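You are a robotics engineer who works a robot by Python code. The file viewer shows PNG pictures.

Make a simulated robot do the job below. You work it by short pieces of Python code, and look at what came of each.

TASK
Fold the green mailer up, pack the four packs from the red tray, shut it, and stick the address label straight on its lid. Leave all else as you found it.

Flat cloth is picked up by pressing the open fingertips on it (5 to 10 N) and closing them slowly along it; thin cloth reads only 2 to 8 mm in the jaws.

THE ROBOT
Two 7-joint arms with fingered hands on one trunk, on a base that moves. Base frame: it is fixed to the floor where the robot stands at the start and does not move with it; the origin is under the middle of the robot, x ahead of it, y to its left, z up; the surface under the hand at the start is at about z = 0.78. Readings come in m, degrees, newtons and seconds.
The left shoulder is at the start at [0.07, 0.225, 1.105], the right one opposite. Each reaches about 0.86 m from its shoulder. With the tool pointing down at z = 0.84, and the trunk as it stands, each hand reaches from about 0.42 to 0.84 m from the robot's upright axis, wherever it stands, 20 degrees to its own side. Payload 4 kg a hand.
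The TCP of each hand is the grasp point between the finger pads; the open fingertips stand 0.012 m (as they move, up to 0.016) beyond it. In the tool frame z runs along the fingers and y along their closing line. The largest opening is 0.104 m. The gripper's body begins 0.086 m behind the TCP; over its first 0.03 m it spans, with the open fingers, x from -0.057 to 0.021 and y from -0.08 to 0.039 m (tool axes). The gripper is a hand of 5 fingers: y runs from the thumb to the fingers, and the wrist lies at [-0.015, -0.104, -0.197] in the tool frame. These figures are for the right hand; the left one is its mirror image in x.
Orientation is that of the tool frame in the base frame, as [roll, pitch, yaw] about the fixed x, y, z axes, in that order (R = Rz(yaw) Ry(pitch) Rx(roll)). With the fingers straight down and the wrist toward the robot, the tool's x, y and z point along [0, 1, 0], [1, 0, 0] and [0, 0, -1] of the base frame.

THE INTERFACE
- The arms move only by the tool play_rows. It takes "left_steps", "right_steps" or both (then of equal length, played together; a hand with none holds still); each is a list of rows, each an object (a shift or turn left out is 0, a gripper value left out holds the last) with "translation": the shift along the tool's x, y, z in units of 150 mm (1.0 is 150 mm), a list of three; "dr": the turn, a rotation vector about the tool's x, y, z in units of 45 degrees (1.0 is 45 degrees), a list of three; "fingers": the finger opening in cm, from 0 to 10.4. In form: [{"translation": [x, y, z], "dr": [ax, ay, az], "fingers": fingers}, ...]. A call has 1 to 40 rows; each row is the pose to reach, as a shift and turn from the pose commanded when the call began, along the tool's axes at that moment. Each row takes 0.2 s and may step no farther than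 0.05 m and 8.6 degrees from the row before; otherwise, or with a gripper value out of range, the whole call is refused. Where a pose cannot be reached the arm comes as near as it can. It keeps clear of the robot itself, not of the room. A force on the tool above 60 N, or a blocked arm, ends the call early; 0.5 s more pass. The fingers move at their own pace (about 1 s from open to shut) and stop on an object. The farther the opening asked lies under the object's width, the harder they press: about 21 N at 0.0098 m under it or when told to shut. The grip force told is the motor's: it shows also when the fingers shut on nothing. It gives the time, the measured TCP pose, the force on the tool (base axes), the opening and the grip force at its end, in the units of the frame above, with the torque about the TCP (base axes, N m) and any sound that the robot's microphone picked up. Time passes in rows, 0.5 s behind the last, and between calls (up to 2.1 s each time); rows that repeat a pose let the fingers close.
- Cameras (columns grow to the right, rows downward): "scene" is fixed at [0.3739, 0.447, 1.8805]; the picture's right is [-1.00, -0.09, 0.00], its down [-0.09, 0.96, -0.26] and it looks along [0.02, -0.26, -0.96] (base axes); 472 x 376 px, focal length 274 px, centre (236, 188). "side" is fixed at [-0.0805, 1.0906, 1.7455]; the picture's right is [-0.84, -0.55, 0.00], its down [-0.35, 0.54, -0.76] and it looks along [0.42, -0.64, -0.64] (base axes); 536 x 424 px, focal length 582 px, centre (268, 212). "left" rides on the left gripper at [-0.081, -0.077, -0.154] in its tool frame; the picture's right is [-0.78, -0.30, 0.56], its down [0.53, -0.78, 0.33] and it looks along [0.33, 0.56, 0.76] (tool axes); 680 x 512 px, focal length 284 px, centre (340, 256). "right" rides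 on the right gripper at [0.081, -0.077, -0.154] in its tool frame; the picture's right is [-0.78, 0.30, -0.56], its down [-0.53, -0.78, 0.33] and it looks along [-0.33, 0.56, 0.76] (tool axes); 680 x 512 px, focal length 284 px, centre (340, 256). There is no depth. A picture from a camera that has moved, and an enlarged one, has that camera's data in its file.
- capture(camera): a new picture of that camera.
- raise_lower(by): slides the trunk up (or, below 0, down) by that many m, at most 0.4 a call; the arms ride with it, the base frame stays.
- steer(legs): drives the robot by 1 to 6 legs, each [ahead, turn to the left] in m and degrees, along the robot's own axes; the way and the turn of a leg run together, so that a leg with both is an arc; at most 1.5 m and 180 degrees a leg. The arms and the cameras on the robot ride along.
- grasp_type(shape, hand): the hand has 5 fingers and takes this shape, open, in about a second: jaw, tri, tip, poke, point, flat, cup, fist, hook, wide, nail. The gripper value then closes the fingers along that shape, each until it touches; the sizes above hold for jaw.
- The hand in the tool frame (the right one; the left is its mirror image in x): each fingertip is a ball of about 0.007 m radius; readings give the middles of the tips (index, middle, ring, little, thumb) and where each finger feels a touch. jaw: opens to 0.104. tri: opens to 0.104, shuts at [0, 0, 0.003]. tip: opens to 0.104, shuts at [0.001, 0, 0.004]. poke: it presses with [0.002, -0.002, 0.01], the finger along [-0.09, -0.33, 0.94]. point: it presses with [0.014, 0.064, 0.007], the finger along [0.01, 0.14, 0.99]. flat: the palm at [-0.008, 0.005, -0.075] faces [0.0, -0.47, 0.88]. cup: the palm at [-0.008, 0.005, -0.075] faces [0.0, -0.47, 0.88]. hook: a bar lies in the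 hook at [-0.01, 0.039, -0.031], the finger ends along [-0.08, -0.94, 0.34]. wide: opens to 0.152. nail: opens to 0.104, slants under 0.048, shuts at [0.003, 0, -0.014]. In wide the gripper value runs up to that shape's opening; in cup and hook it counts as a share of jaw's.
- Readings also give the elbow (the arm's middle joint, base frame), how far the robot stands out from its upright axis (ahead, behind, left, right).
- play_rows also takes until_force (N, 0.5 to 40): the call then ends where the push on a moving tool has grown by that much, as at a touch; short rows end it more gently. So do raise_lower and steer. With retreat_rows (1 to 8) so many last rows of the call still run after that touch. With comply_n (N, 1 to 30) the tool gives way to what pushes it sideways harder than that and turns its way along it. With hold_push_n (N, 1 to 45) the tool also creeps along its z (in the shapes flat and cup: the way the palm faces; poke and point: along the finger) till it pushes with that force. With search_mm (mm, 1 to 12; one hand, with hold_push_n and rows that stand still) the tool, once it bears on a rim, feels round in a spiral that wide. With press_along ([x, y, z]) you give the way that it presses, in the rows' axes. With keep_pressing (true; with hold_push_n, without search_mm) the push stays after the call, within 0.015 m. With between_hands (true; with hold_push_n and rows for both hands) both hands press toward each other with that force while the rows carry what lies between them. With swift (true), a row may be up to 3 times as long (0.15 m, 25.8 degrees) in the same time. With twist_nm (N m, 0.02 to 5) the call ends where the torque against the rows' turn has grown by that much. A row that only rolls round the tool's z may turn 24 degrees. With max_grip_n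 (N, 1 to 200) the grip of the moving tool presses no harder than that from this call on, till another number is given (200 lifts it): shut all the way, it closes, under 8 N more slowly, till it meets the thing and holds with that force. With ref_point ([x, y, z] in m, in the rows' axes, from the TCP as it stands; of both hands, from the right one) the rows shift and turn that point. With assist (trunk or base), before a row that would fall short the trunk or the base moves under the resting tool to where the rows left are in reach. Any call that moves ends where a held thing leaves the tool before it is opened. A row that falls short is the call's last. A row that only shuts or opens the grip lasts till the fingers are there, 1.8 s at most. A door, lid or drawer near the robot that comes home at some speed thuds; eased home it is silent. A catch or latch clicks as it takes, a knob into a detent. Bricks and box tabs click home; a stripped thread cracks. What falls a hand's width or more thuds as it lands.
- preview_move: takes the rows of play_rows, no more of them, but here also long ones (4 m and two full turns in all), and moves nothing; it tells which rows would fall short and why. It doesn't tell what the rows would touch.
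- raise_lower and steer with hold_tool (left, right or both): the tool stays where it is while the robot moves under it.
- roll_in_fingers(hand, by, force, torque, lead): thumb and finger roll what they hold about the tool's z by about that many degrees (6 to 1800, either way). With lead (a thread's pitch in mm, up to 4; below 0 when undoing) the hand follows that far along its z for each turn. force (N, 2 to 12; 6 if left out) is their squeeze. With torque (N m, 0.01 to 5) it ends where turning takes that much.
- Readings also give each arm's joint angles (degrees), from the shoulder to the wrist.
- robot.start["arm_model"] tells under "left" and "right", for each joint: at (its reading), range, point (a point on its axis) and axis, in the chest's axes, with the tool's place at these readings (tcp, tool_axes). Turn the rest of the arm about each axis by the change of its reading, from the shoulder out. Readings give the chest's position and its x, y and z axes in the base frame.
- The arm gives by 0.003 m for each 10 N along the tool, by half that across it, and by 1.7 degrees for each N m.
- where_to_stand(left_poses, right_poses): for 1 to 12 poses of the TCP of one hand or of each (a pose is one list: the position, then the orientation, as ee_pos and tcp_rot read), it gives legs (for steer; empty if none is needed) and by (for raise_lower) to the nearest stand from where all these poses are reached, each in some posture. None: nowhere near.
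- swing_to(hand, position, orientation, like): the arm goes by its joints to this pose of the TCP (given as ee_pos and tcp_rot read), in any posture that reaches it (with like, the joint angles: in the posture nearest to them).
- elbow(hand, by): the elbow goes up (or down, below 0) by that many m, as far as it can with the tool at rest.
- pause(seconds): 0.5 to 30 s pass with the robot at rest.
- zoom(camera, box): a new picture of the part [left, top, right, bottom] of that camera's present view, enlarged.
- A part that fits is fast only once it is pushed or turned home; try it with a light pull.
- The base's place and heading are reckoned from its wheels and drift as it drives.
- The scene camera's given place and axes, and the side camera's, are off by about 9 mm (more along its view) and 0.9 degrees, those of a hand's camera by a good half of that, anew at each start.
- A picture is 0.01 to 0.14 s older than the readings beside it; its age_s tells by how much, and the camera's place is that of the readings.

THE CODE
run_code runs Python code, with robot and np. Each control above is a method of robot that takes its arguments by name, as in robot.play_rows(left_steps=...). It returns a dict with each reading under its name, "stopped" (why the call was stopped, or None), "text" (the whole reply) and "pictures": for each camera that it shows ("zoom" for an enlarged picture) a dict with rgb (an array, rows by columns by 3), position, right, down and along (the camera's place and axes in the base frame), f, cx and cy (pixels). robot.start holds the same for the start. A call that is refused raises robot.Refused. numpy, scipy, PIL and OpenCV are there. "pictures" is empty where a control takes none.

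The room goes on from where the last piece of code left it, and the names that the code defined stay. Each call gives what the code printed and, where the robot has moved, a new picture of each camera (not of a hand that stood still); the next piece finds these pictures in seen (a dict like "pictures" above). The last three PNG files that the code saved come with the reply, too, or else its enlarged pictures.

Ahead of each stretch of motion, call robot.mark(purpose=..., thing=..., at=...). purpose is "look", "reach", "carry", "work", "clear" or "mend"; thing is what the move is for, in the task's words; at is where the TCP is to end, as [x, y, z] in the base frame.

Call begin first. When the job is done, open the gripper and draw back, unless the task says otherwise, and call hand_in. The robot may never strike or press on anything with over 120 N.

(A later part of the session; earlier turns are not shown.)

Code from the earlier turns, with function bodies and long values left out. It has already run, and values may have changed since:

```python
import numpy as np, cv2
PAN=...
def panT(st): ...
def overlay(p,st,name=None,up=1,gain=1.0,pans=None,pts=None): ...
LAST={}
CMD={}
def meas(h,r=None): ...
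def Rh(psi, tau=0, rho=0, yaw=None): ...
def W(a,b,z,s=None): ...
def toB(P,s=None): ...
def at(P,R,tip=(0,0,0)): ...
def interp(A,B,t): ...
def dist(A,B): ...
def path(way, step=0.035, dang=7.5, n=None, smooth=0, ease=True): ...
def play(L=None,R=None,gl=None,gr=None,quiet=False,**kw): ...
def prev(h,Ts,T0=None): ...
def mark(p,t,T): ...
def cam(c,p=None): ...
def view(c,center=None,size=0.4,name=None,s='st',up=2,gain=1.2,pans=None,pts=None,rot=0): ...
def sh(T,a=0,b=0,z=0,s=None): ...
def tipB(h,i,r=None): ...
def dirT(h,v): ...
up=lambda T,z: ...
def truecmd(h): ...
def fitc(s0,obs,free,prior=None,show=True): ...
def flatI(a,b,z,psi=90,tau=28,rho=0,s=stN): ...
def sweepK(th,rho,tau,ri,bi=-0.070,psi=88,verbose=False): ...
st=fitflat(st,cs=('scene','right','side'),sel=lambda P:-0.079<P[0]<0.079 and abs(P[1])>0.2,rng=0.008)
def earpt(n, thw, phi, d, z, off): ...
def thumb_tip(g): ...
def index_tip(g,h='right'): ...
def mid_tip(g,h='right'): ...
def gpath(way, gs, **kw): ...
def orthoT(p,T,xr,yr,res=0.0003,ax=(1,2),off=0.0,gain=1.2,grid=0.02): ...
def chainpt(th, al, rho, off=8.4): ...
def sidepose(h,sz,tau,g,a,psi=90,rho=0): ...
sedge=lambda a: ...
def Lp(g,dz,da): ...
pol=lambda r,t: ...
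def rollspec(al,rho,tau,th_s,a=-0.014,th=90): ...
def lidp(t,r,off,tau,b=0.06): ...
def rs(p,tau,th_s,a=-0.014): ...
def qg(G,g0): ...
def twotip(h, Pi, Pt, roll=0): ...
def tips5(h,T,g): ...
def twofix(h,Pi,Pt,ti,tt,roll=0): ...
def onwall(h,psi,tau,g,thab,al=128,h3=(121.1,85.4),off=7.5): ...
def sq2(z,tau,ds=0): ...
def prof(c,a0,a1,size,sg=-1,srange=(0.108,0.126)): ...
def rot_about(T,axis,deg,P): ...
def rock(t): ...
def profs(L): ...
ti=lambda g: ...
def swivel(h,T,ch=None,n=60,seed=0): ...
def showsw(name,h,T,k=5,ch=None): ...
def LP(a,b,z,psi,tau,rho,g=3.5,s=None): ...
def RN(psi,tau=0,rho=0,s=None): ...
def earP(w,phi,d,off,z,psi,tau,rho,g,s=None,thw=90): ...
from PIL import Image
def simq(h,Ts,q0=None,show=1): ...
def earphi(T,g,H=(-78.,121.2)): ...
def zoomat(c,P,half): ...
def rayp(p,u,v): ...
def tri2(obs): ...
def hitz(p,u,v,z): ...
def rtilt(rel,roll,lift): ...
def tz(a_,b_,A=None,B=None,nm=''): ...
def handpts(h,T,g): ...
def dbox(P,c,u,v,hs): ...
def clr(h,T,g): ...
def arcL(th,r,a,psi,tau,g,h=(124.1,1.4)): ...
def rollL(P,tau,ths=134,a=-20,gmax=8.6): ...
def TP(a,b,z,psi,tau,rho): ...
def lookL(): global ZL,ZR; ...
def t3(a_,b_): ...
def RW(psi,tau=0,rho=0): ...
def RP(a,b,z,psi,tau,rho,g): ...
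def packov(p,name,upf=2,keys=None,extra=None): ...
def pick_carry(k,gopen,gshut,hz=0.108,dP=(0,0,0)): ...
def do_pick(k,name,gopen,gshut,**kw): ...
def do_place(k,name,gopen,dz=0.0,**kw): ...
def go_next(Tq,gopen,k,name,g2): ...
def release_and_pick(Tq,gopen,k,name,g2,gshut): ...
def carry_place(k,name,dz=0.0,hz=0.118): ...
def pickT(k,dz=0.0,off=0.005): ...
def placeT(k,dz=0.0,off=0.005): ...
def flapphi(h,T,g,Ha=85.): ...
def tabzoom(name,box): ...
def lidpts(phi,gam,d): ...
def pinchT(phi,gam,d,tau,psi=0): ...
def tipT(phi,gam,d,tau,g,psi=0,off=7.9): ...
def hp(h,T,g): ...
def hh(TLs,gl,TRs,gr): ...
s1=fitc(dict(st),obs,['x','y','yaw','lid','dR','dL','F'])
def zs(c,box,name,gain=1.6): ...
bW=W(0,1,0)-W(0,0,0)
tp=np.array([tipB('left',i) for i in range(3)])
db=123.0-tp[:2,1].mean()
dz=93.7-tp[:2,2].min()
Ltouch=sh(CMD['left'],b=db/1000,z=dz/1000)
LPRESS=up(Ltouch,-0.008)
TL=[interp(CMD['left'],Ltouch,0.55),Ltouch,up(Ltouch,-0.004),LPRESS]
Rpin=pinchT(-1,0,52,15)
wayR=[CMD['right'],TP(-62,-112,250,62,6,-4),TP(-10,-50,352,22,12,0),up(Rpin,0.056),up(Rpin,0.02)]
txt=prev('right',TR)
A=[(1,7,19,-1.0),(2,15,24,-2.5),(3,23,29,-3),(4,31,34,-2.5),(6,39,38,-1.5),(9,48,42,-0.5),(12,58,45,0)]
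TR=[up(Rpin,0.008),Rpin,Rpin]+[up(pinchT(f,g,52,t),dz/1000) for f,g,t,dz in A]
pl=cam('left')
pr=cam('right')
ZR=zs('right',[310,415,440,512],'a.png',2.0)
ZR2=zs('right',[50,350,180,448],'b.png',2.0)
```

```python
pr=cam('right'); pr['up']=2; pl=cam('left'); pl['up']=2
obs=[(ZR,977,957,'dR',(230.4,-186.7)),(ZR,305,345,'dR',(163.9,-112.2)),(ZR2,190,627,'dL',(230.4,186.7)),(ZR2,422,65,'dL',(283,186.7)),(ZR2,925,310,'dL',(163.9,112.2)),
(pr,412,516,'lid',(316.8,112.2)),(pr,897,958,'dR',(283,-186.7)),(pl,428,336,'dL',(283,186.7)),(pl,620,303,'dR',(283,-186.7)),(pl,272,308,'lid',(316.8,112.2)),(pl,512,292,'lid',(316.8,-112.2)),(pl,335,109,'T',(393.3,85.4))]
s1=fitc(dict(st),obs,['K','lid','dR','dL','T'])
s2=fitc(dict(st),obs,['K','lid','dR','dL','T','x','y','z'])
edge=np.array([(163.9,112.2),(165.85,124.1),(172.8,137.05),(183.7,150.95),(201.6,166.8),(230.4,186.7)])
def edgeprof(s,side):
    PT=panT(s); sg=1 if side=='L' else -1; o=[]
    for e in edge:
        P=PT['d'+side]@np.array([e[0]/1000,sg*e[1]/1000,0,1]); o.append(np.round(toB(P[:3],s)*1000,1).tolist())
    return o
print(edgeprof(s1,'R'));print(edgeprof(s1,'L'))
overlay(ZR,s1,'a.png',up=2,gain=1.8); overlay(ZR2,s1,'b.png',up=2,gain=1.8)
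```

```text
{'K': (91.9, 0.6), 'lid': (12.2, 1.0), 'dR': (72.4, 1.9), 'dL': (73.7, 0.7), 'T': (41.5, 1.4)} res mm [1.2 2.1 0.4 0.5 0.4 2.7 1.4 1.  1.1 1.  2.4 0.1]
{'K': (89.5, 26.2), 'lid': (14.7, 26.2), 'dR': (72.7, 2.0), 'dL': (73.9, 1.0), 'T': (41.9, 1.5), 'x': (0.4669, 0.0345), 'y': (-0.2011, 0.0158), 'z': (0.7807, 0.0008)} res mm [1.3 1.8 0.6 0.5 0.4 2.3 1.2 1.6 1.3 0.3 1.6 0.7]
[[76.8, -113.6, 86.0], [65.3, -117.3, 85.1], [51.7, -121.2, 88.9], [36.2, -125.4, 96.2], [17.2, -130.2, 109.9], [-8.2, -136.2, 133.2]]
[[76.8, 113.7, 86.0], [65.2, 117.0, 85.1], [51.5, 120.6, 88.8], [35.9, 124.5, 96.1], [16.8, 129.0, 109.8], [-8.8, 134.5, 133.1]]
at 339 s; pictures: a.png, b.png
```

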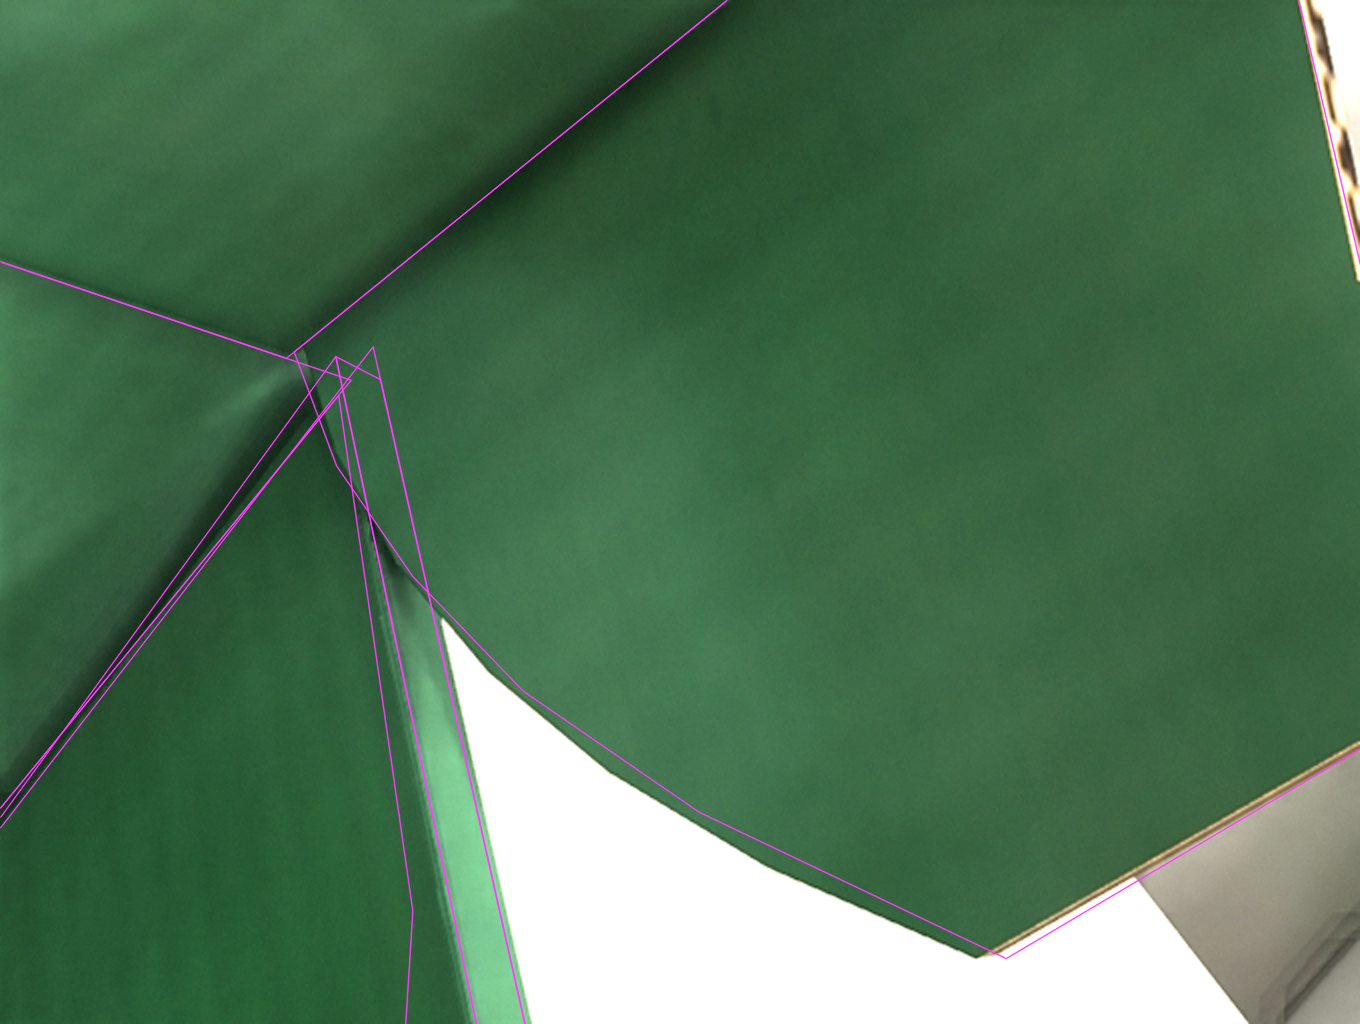

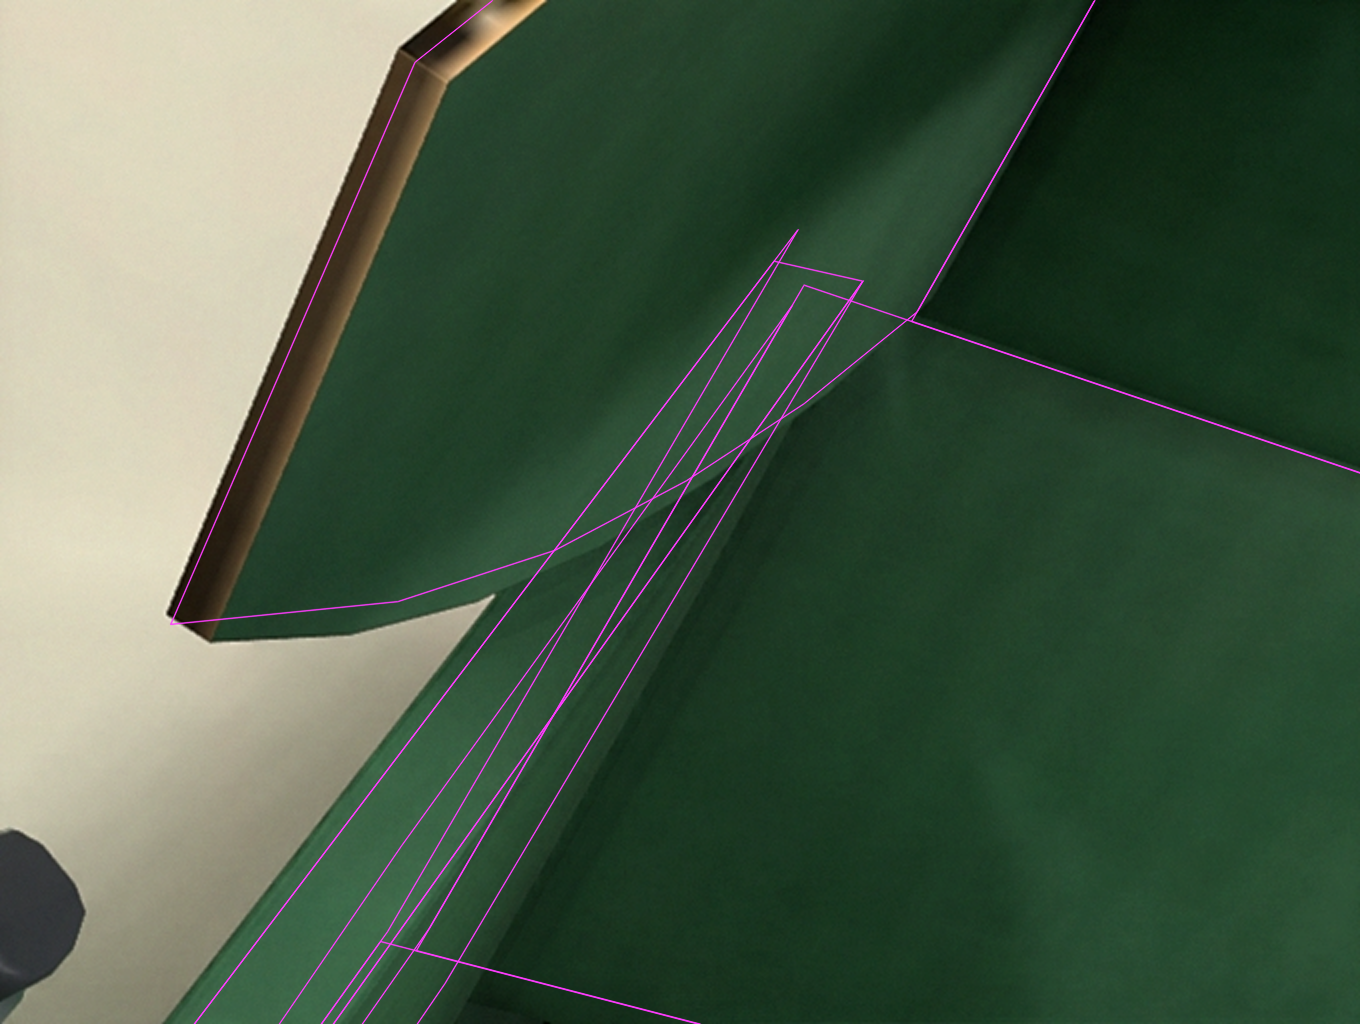

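```python
st.update(s1); H0=np.array([77.5,84.3])
def RP(a,b,z,psi,tau,rho,g): return at(W(a/1000,b/1000,z/1000),Rh(psi,tau,rho),index_tip(g/100,'right'))
def poly3(s,pan):
    PT=panT(s); return np.array([toB((PT[pan]@np.array([a/1000,b/1000,0,1]))[:3],s)*1000 for a,b in PAN[pan][1]])
def dpoly(P,V):
    n=np.cross(V[1]-V[0],V[2]-V[1]); n/=np.linalg.norm(n); Q=P-((P-V[0])@n)*n
    sg=[np.cross(V[(i+1)%len(V)]-V[i],Q-V[i])@n for i in range(len(V))]
    if min(sg)>=0 or max(sg)<=0: return abs((P-V[0])@n)
    return min(np.linalg.norm(P-V[i]-np.clip((P-V[i])@(V[(i+1)%len(V)]-V[i])/np.sum((V[(i+1)%len(V)]-V[i])**2),0,1)*(V[(i+1)%len(V)]-V[i])) for i in range(len(V)))
def pclr(h,T,g,s,pans):
    return [[int(round(dpoly(toB(P)*1000,poly3(s,p))-r*1000-1.35)) for P,r in handpts(h,T,g)[:4]] for p in pans]
sS=dict(st); sS['T']=68
S=[(3,24,257,0,45,3,0),(2,22,254,0,45,3,1.5),(1,18,252,2,45,3,3.0),(0,12,250,7,45,2,4.5),(-1,3,249,13,45,2,6.0),(-2,-8,248,20,46,1,7.2),(-3,-20,248,27,46,1,8),(-3,-33,248,34,46,0,8),(-3,-46,248,41,47,0,8),(-3,-58,248,48,47,0,8),(-3,-69,248,55,47,0,8),(-3,-79,248,62,48,0,8),(-3,-85,248,69,48,0,8),(-3,-86,248,76,48,0,8),(-3,-82,248,82,48,0,8),(-3,-72,248,85,48,0,8),(-3,-62,248,85,48,0,8),(-3,-55,248,85,48,0,8)]
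TR=[RP(*w) for w in S]; GR=[w[6] for w in S]
for w,T in zip(S,TR): print(w,np.array(tips5('right',T,w[6]))[[1,4]].tolist(),pclr('right',T,w[6],sS,['dR','T']))
print([np.round(dist(a_,b_),3) for a_,b_ in zip([CMD['right']]+TR,TR)])
print(prev('right',TR).split('\n')[0])
print(poly3(sS,'dR').round())
```

```text
(3, 24, 257, 0, 45, 3, 0) [[3, 7, 256], [-8, 19, 247]] [[134, 140, 153, 167], [-3, -3, 24, 62]]
(2, 22, 254, 0, 45, 3, 1.5) [[2, 5, 253], [-20, 17, 233]] [[136, 141, 152, 165], [2, -4, 27, 61]]
(1, 18, 252, 2, 45, 3, 3.0) [[2, 1, 251], [-31, 13, 221]] [[135, 140, 147, 160], [16, 12, 32, 60]]
(0, 12, 250, 7, 45, 2, 4.5) [[2, -5, 250], [-42, 2, 208]] [[129, 132, 135, 149], [30, 29, 37, 60]]
(-1, 3, 249, 13, 45, 2, 6.0) [[3, -13, 249], [-52, -13, 196]] [[118, 119, 120, 134], [43, 44, 41, 58]]
(-2, -8, 248, 20, 46, 1, 7.2) [[4, -24, 248], [-58, -34, 186]] [[101, 100, 100, 117], [55, 56, 42, 54]]
(-3, -20, 248, 27, 46, 1, 8) [[5, -35, 248], [-60, -55, 180]] [[82, 81, 81, 102], [61, 61, 40, 50]]
(-3, -33, 248, 34, 46, 0, 8) [[7, -47, 248], [-55, -75, 180]] [[61, 60, 64, 90], [60, 57, 35, 49]]
(-3, -46, 248, 41, 47, 0, 8) [[8, -58, 248], [-49, -94, 179]] [[43, 41, 49, 81], [59, 57, 36, 50]]
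(-3, -58, 248, 48, 47, 0, 8) [[10, -69, 248], [-42, -111, 179]] [[25, 25, 41, 79], [59, 58, 40, 57]]
(-3, -69, 248, 55, 47, 0, 8) [[11, -78, 248], [-36, -126, 179]] [[10, 16, 39, 80], [61, 63, 49, 67]]
(-3, -79, 248, 62, 48, 0, 8) [[12, -86, 248], [-28, -139, 178]] [[1, 15, 41, 83], [65, 69, 58, 76]]
(-3, -85, 248, 69, 48, 0, 8) [[13, -91, 248], [-20, -147, 178]] [[3, 19, 45, 86], [68, 73, 64, 83]]
(-3, -86, 248, 76, 48, 0, 8) [[13, -90, 248], [-13, -150, 178]] [[7, 22, 47, 86], [69, 74, 66, 85]]
(-3, -82, 248, 82, 48, 0, 8) [[14, -84, 248], [-6, -147, 178]] [[6, 21, 44, 81], [66, 71, 63, 82]]
(-3, -72, 248, 85, 48, 0, 8) [[14, -73, 248], [-3, -137, 178]] [[-2, 13, 35, 72], [61, 64, 53, 72]]
(-3, -62, 248, 85, 48, 0, 8) [[14, -63, 248], [-3, -127, 178]] [[-5, 3, 27, 64], [57, 58, 44, 63]]
(-3, -55, 248, 85, 48, 0, 8) [[14, -56, 248], [-3, -120, 178]] [[2, -3, 21, 59], [55, 54, 37, 56]]
[array([0.004, 0.   ]), array([0.011, 0.   ]), array([0.01, 2.  ]), array([0.012, 5.099]), array([0.015, 6.   ]), array([0.017, 7.116]), array([0.017, 7.   ]), array([0.017, 7.071]), array([0.016, 7.071]), array([0.015, 7.   ]), array([0.014, 7.   ]), array([0.012, 7.071]), array([0.008, 7.   ]), array([0.005, 7.   ]), array([0.005, 6.   ]), array([0.01, 3.  ]), array([0.01, 0.  ]), array([0.007, 0.   ])]
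every row is in reach
[[  41. -114.  228.]
 [ -21. -136.  184.]
 [  -8. -136.  133.]
 [  17. -130.  110.]
 [  36. -125.   96.]
 [  52. -121.   89.]
 [  65. -117.   85.]
 [  77. -114.   86.]]
at 339 s; pictures: scene, side
```

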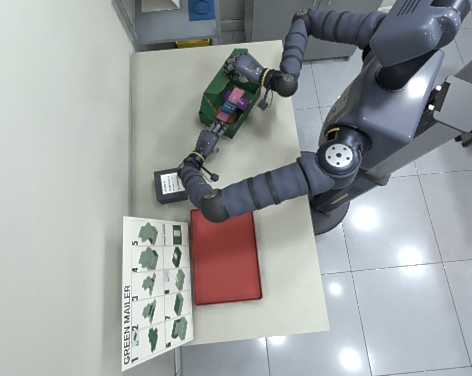

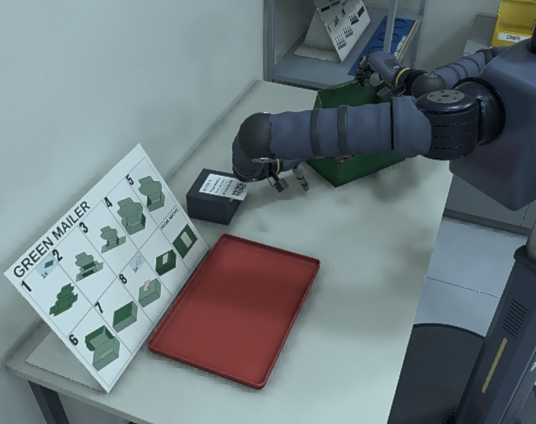

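```python
S=[(3,24,257,0,45,3,0),(2,22,254,0,45,3,1.5),(1,16,252,2,45,3,3.0),(0,6,250,7,45,2,4.5),(-1,-8,249,13,45,2,6.0),(-2,-24,248,20,46,1,7.2),(-3,-40,248,27,46,1,8),(-3,-56,248,34,46,0,8),(-3,-70,248,41,46,0,8),(-3,-81,248,48,46,0,8),(-3,-88,248,55,46,0,8),(-3,-91,248,62,46,0,8),(-3,-91,248,69,47,0,8),(-3,-88,248,76,48,0,8),(-3,-81,248,82,48,0,8),(-3,-71,248,85,48,0,8),(-3,-61,248,85,48,0,8),(-3,-55,248,85,48,0,8)]
TR=[RP(*w) for w in S]; GR=[w[6] for w in S]
print([pclr('right',T,w[6],sS,['dR'])[0][0] for w,T in zip(S,TR)])
mark('work','hold the tuck flap down and push the right dust flap square',TR[-1])
r=play(R=TR,gr=GR)
st.update(T=68,dR=91)
print([np.round(tipB('right',i),1).tolist() for i in range(5)])
view('scene',center=W(0.0,-0.03,0.14),size=0.5,name='a.png')
pl=cam('left'); pl['up']=1; overlay(pl,st,'b.png',up=2,gain=1.3)
pr=cam('right'); pr['up']=1; overlay(pr,st,'c.png',up=2,gain=1.1)
```

```text
[134, 136, 134, 124, 108, 86, 65, 43, 26, 15, 11, 11, 10, 9, 5, -3, -4, 2]
t=343.7 stopped=None
 l B=[-53.4 165.8  56.7] F_B=[-0.   1.  16.8] gap=0.0967 gf=0.1 q=[77, 46, -126, 74, 15, 62, 47] err=1.5mm 0.7deg
 r B=[ -1.8 -90.1 218. ] F_B=[ 1.4 -2.2  2.7] gap=0.0805 gf=0.1 q=[38, 50, -44, 96, -40, 51, 99] err=2.9mm 0.4deg
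  | left_still pressing with: 18
  | left_touch: [[-0.006, 0.0528, 0.0068], [0.0114, 0.0526, 0.0074], [0.0277, 0.0531, 0.0046], -, -]
  | right_touch: [[0.0073, 0.0426, 0.008], -, -, -, [0.0011, -0.0437, 0.0079]]
  | right joints allow a turn about the tool's z of: [40.0, -360.0]
  | stops so far: 1, the hardest at 61 N
[[-4.4, -54.9, 250.4], [12.0, -56.7, 250.1], [27.7, -60.5, 254.2], [41.6, -74.2, 261.3], [-3.8, -119.3, 180.3]]
at 344 s; pictures: scene, right, side, a.png, b.png, c.png
```

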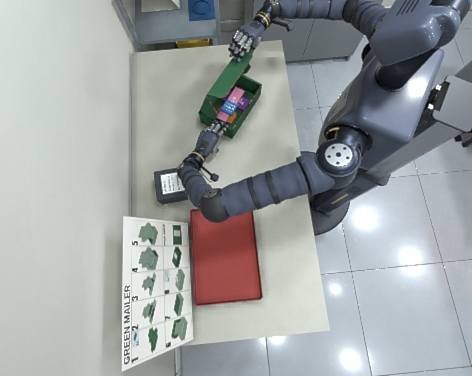

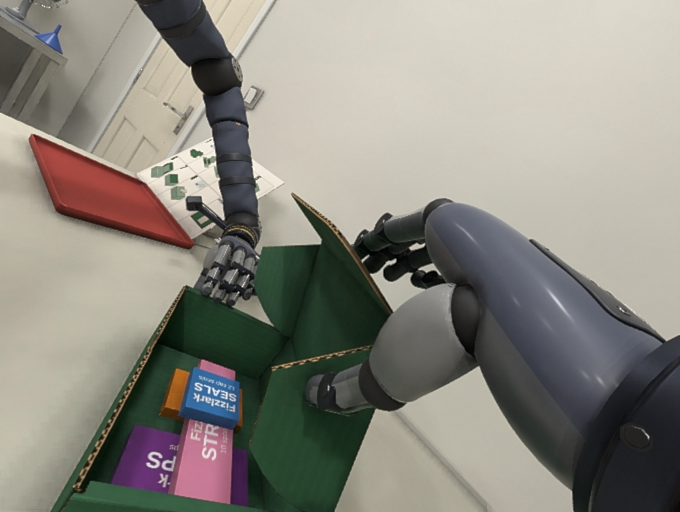

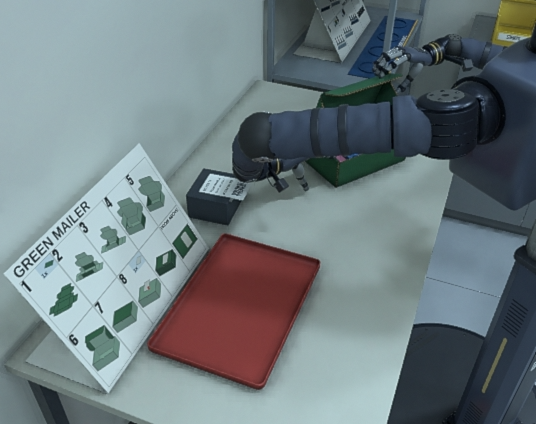

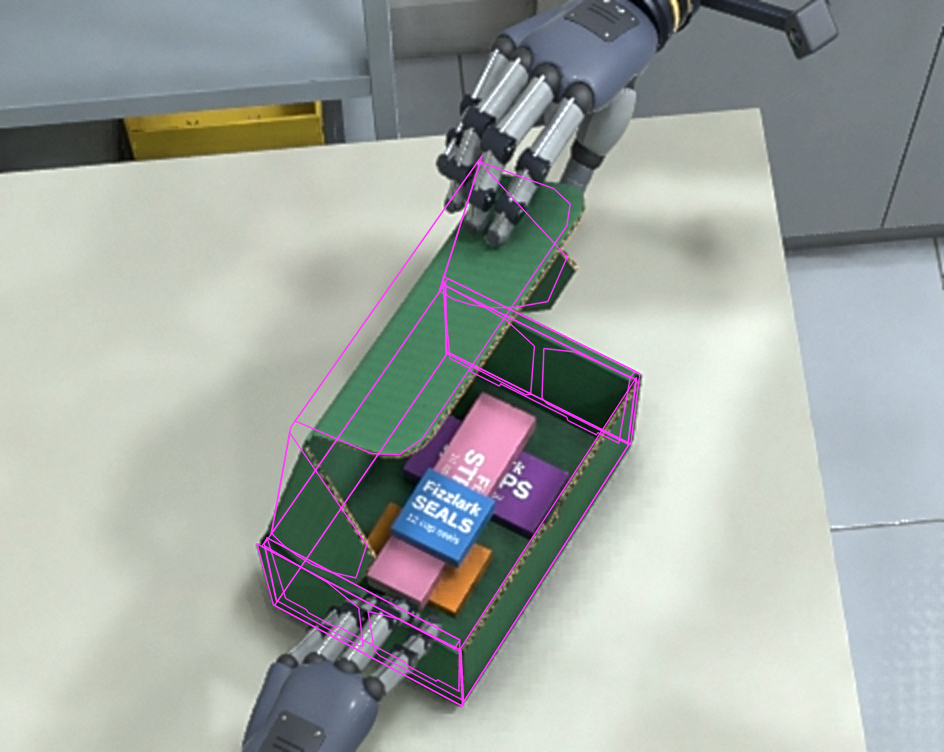

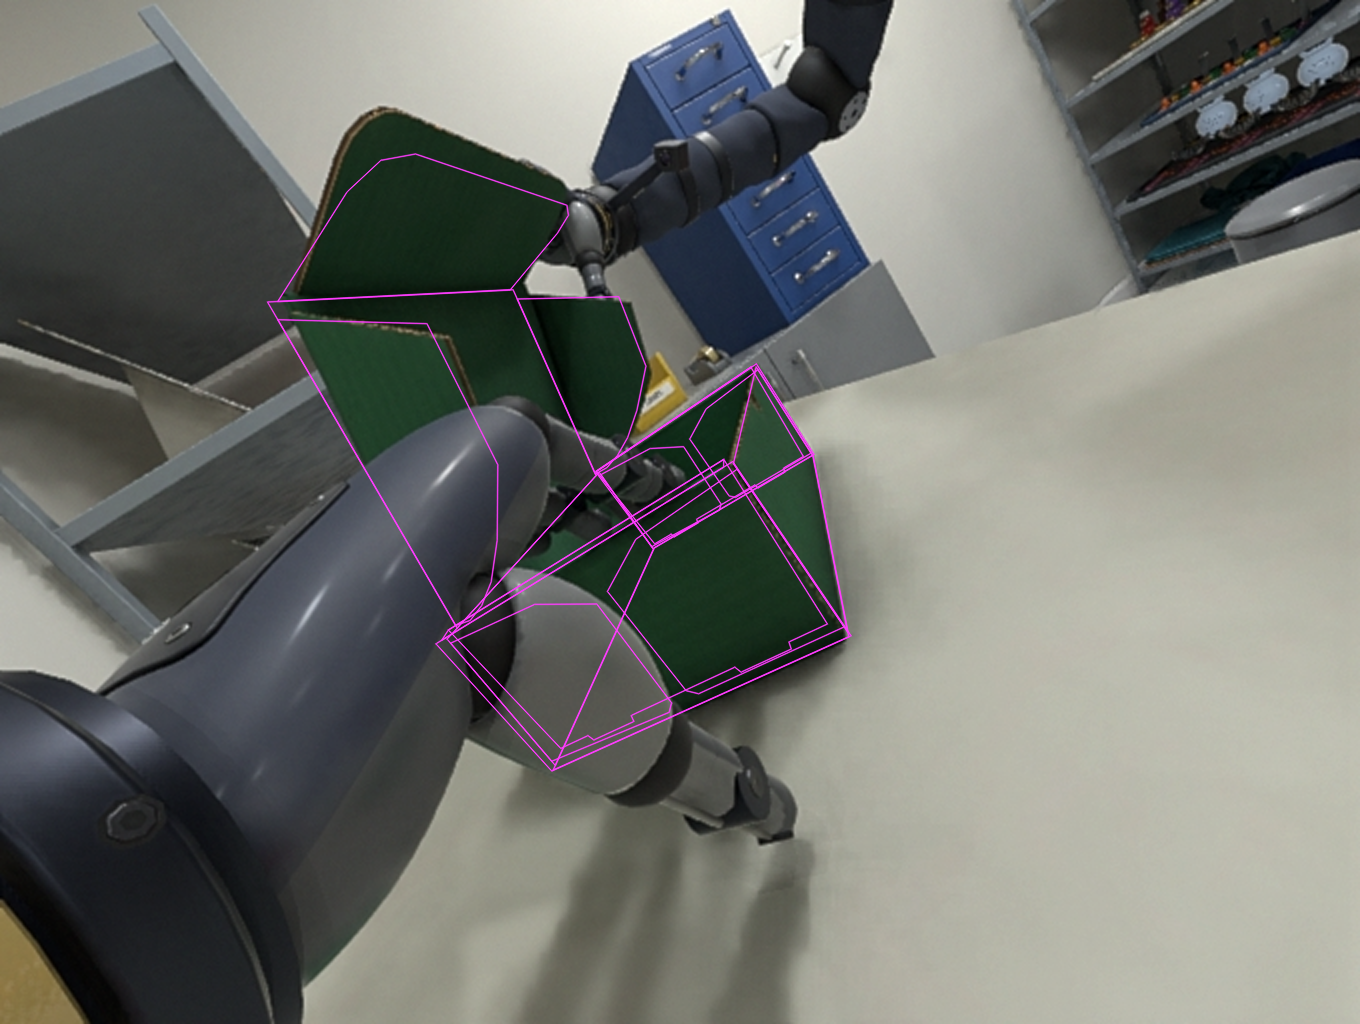

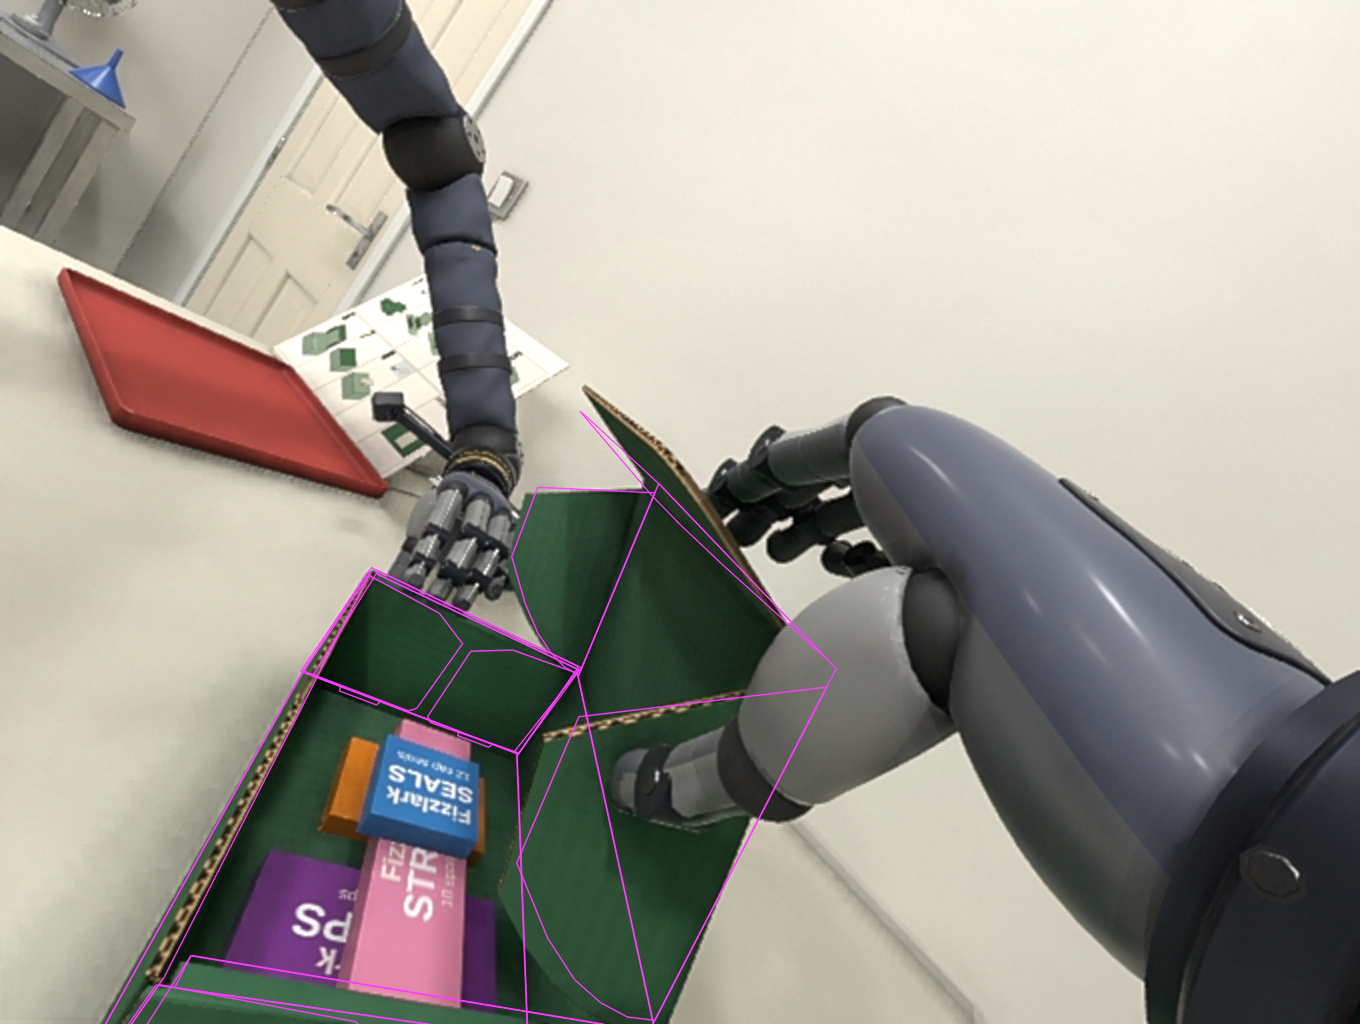

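```python
pr['up']=2; pl['up']=2
Z1=zoomat('scene',W(0.02,0.07,0.16),42); Z1['up']=2
im=Image.fromarray(np.clip(Z1['rgb']*1.3,0,255).astype(np.uint8)); im.resize((im.size[0]*2,im.size[1]*2),Image.BICUBIC).save('a.png')
obs=[(pr,545,738,'dR',(283,-186.7)),(pr,500,888,'dR',(230.4,-186.7)),(pr,527,496,'dL',(283,186.7)),(pl,450,339,'dL',(283,186.7)),(pl,628,304,'dR',(283,-186.7)),(pl,295,297,'lid',(316.8,112.2)),(pl,523,287,'lid',(316.8,-112.2)),(pl,388,109,'T',(393.3,85.4)),(pr,645,485,'lid',(316.8,112.2))]
s1=fitc(dict(st),obs,['lid','dR','dL','T'])
print(poly3(s1,'dL').round()); print(poly3(s1,'T').round()[[0,3]])
ZR=zs('right',[235,260,348,345],'b.png',1.8)
print([np.round(tipB('left',i),1).tolist() for i in range(5)])
```

```text
{'lid': (15.9, 0.3), 'dR': (89.3, 1.2), 'dL': (72.8, 1.7), 'T': (47.9, 1.3)} res mm [1.4 0.7 2.  0.7 2.2 1.6 1.8 0.4 1.7]
[[ 32. 114. 225.]
 [-27. 136. 178.]
 [-11. 136. 128.]
 [ 15. 130. 106.]
 [ 35. 125.  94.]
 [ 51. 121.  87.]
 [ 65. 117.  84.]
 [ 77. 114.  86.]]
[[ 30. 107. 233.]
 [-39.  85. 264.]]
[[-56.0, 121.2, 91.6], [-39.7, 121.9, 89.4], [-22.6, 124.7, 91.5], [-7.6, 137.8, 103.0], [-55.4, 206.1, 18.4]]
at 344 s; pictures: a.png, b.png
```

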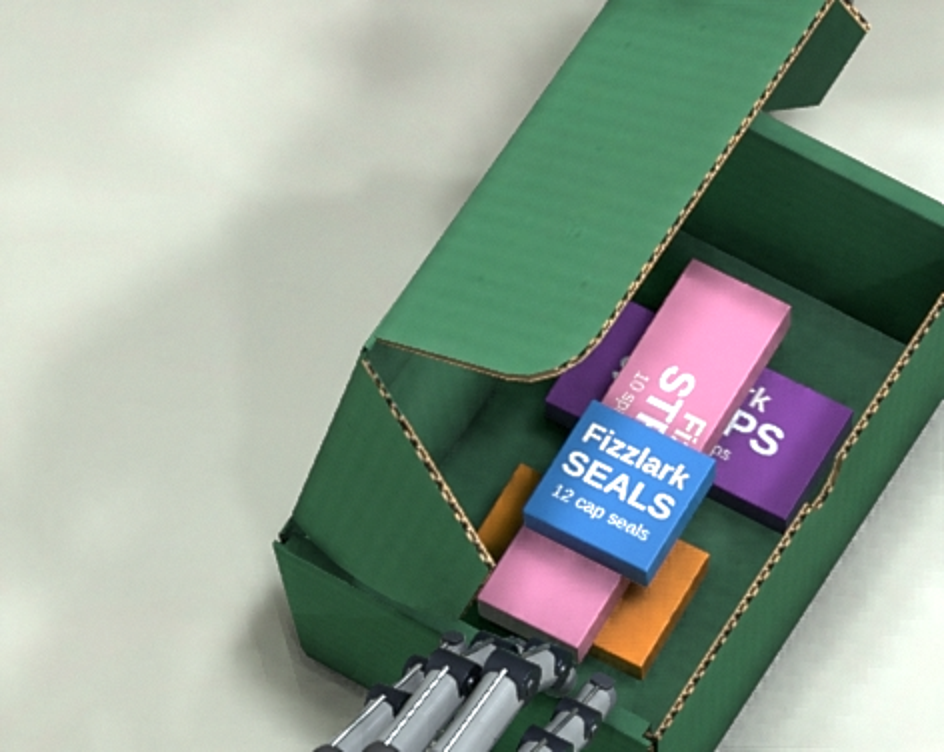

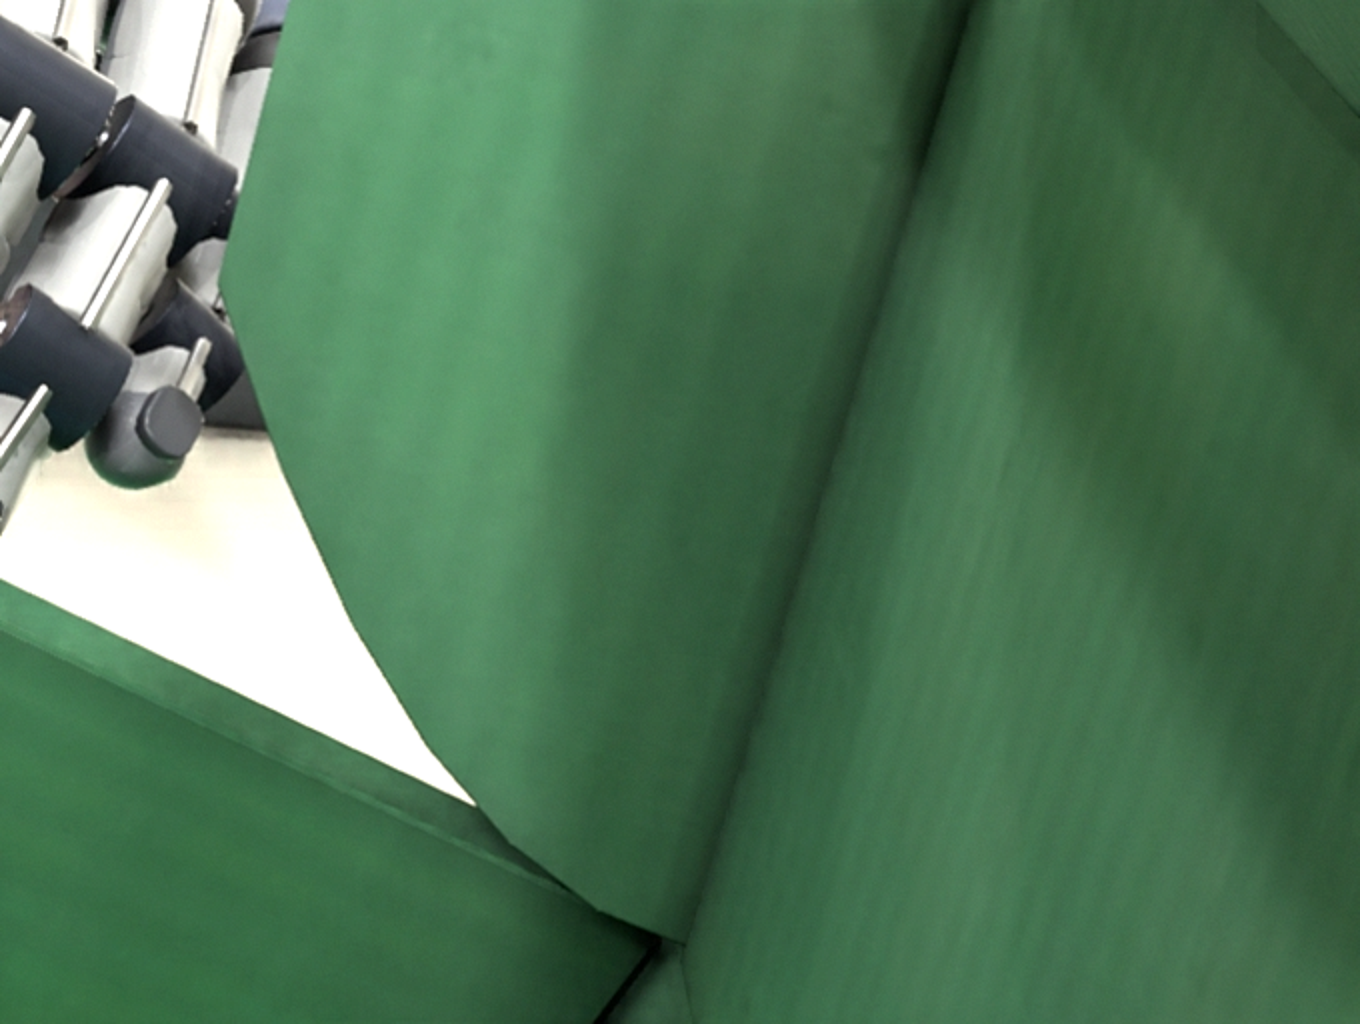

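```python
st.update(s1)
CMD['left']=truecmd('left'); Lm=meas('left')
wayL=[up(Lm,0.003),LP(-54,138,102,-90,39,-4,9.6),LP(-38,151,122,-90,39,-3,9.6),LP(-12,151,150,-90,39,-2,9.6),LP(-8,136,152,-90,39,-2,9.6),LP(-8,119.5,152,-90,39,-2,9.6)]
TL=[interp(CMD['left'],Lm,0.7),up(Lm,0.003)]+path(wayL,step=0.018,smooth=1)
for T in TL: print(np.array(tips5('left',T,9.6))[[0,2,4]].tolist(),clr('left',T,9.6)[:2])
R0=CMD['right']; hinge=W(H0[0]/1000,0,H0[1]/1000)
TRa=[rot_about(R0,bW,-x,hinge) for x in (2,5,8,10.5,12)]
print(np.array(tips5('right',TRa[-1],8))[[0,4]].tolist())
print(prev('left',TL).split('\n')[0],prev('right',TRa).split('\n')[0])
mark('work','push the left dust flap square',TL[-1])
r=play(L=TL)
mark('work','lower the lid so that both dust flaps enter the box',TRa[-1])
r=play(R=TRa,until_force=7)
st.update(lid=28,dL=91,dR=90,T=55)
print([np.round(tipB('right',i),1).tolist() for i in range(5)])
view('scene',center=W(0.0,0,0.12),size=0.5,name='a.png')
pl=cam('left'); pl['up']=2; overlay(pl,st,'b.png',up=2,gain=1.3)
pr=cam('right'); pr['up']=2; overlay(pr,st,'c.png',up=2,gain=1.1)
```

```text
[[-57, 122, 87], [-23, 124, 88], [-56, 207, 15]] [11, 16]
[[-57, 122, 93], [-24, 124, 95], [-56, 206, 21]] [15, 20]
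[[-56, 129, 97], [-22, 131, 99], [-55, 214, 26]] [23, 26]
[[-51, 140, 106], [-17, 142, 108], [-49, 227, 37]] [37, 38]
[[-42, 148, 117], [-9, 150, 119], [-40, 235, 48]] [48, 49]
[[-32, 151, 129], [2, 153, 132], [-29, 238, 60]] [61, 62]
[[-21, 151, 141], [13, 153, 144], [-17, 238, 72]] [73, 73]
[[-11, 145, 151], [23, 147, 154], [-7, 232, 82]] [83, 83]
[[-8, 129, 152], [25, 131, 155], [-4, 215, 83]] [84, 85]
[[-8, 120, 152], [25, 121, 155], [-4, 206, 83]] [84, 85]
[[-36, -55, 228], [-20, -120, 159]]
every row is in reach every row is in reach
t=346.2 stopped=None
 l B=[ -3.5 164.4 122. ] F_B=[-0.  -0.1 -0.5] gap=0.0962 gf=0.1 q=[84, 45, -123, 73, 10, 63, 58] err=1.8mm 0.2deg
 r B=[ -0.8 -89.4 216.6] F_B=[-0.5 -1.2  4.2] gap=0.0830 gf=4.9 q=[38, 50, -44, 96, -40, 51, 99] err=1.2mm 0.5deg
  | right_touch: [[0.0078, 0.0434, 0.0076], -, -, -, [0.0005, -0.0438, 0.0089]]
  | left joints allow a turn about the tool's z of: [360.0, -260.0]
  | stops so far: 1, the hardest at 61 N
t=348.0 stopped=None
 l B=[ -3.4 165.  121.5] F_B=[-0.8  0.8  0.3] gap=0.0962 gf=0.0 q=[84, 45, -123, 73, 10, 63, 58] err=1.2mm 0.1deg
 r B=[-26.8 -90.7 198.1] F_B=[-0.1 -0.4  2.6] gap=0.0807 gf=2.2 q=[29, 52, -40, 102, -40, 48, 85] err=2.0mm 0.2deg
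  | left_touch: [-, [0.0148, 0.0618, 0.007], -, -, -]
  | right_touch: [[0.0076, 0.0468, 0.0061], -, -, -, [0.0008, -0.0425, 0.0092]]
  | right joints allow a turn about the tool's z of: [190.0, -360.0]
  | stops so far: 1, the hardest at 61 N
[[-36.6, -55.2, 231.2], [-19.3, -58.3, 231.5], [-3.5, -66.3, 232.7], [7.8, -76.8, 244.6], [-22.3, -120.1, 160.3]]
at 348 s; pictures: scene, right, left, side, a.png, b.png, c.png
```

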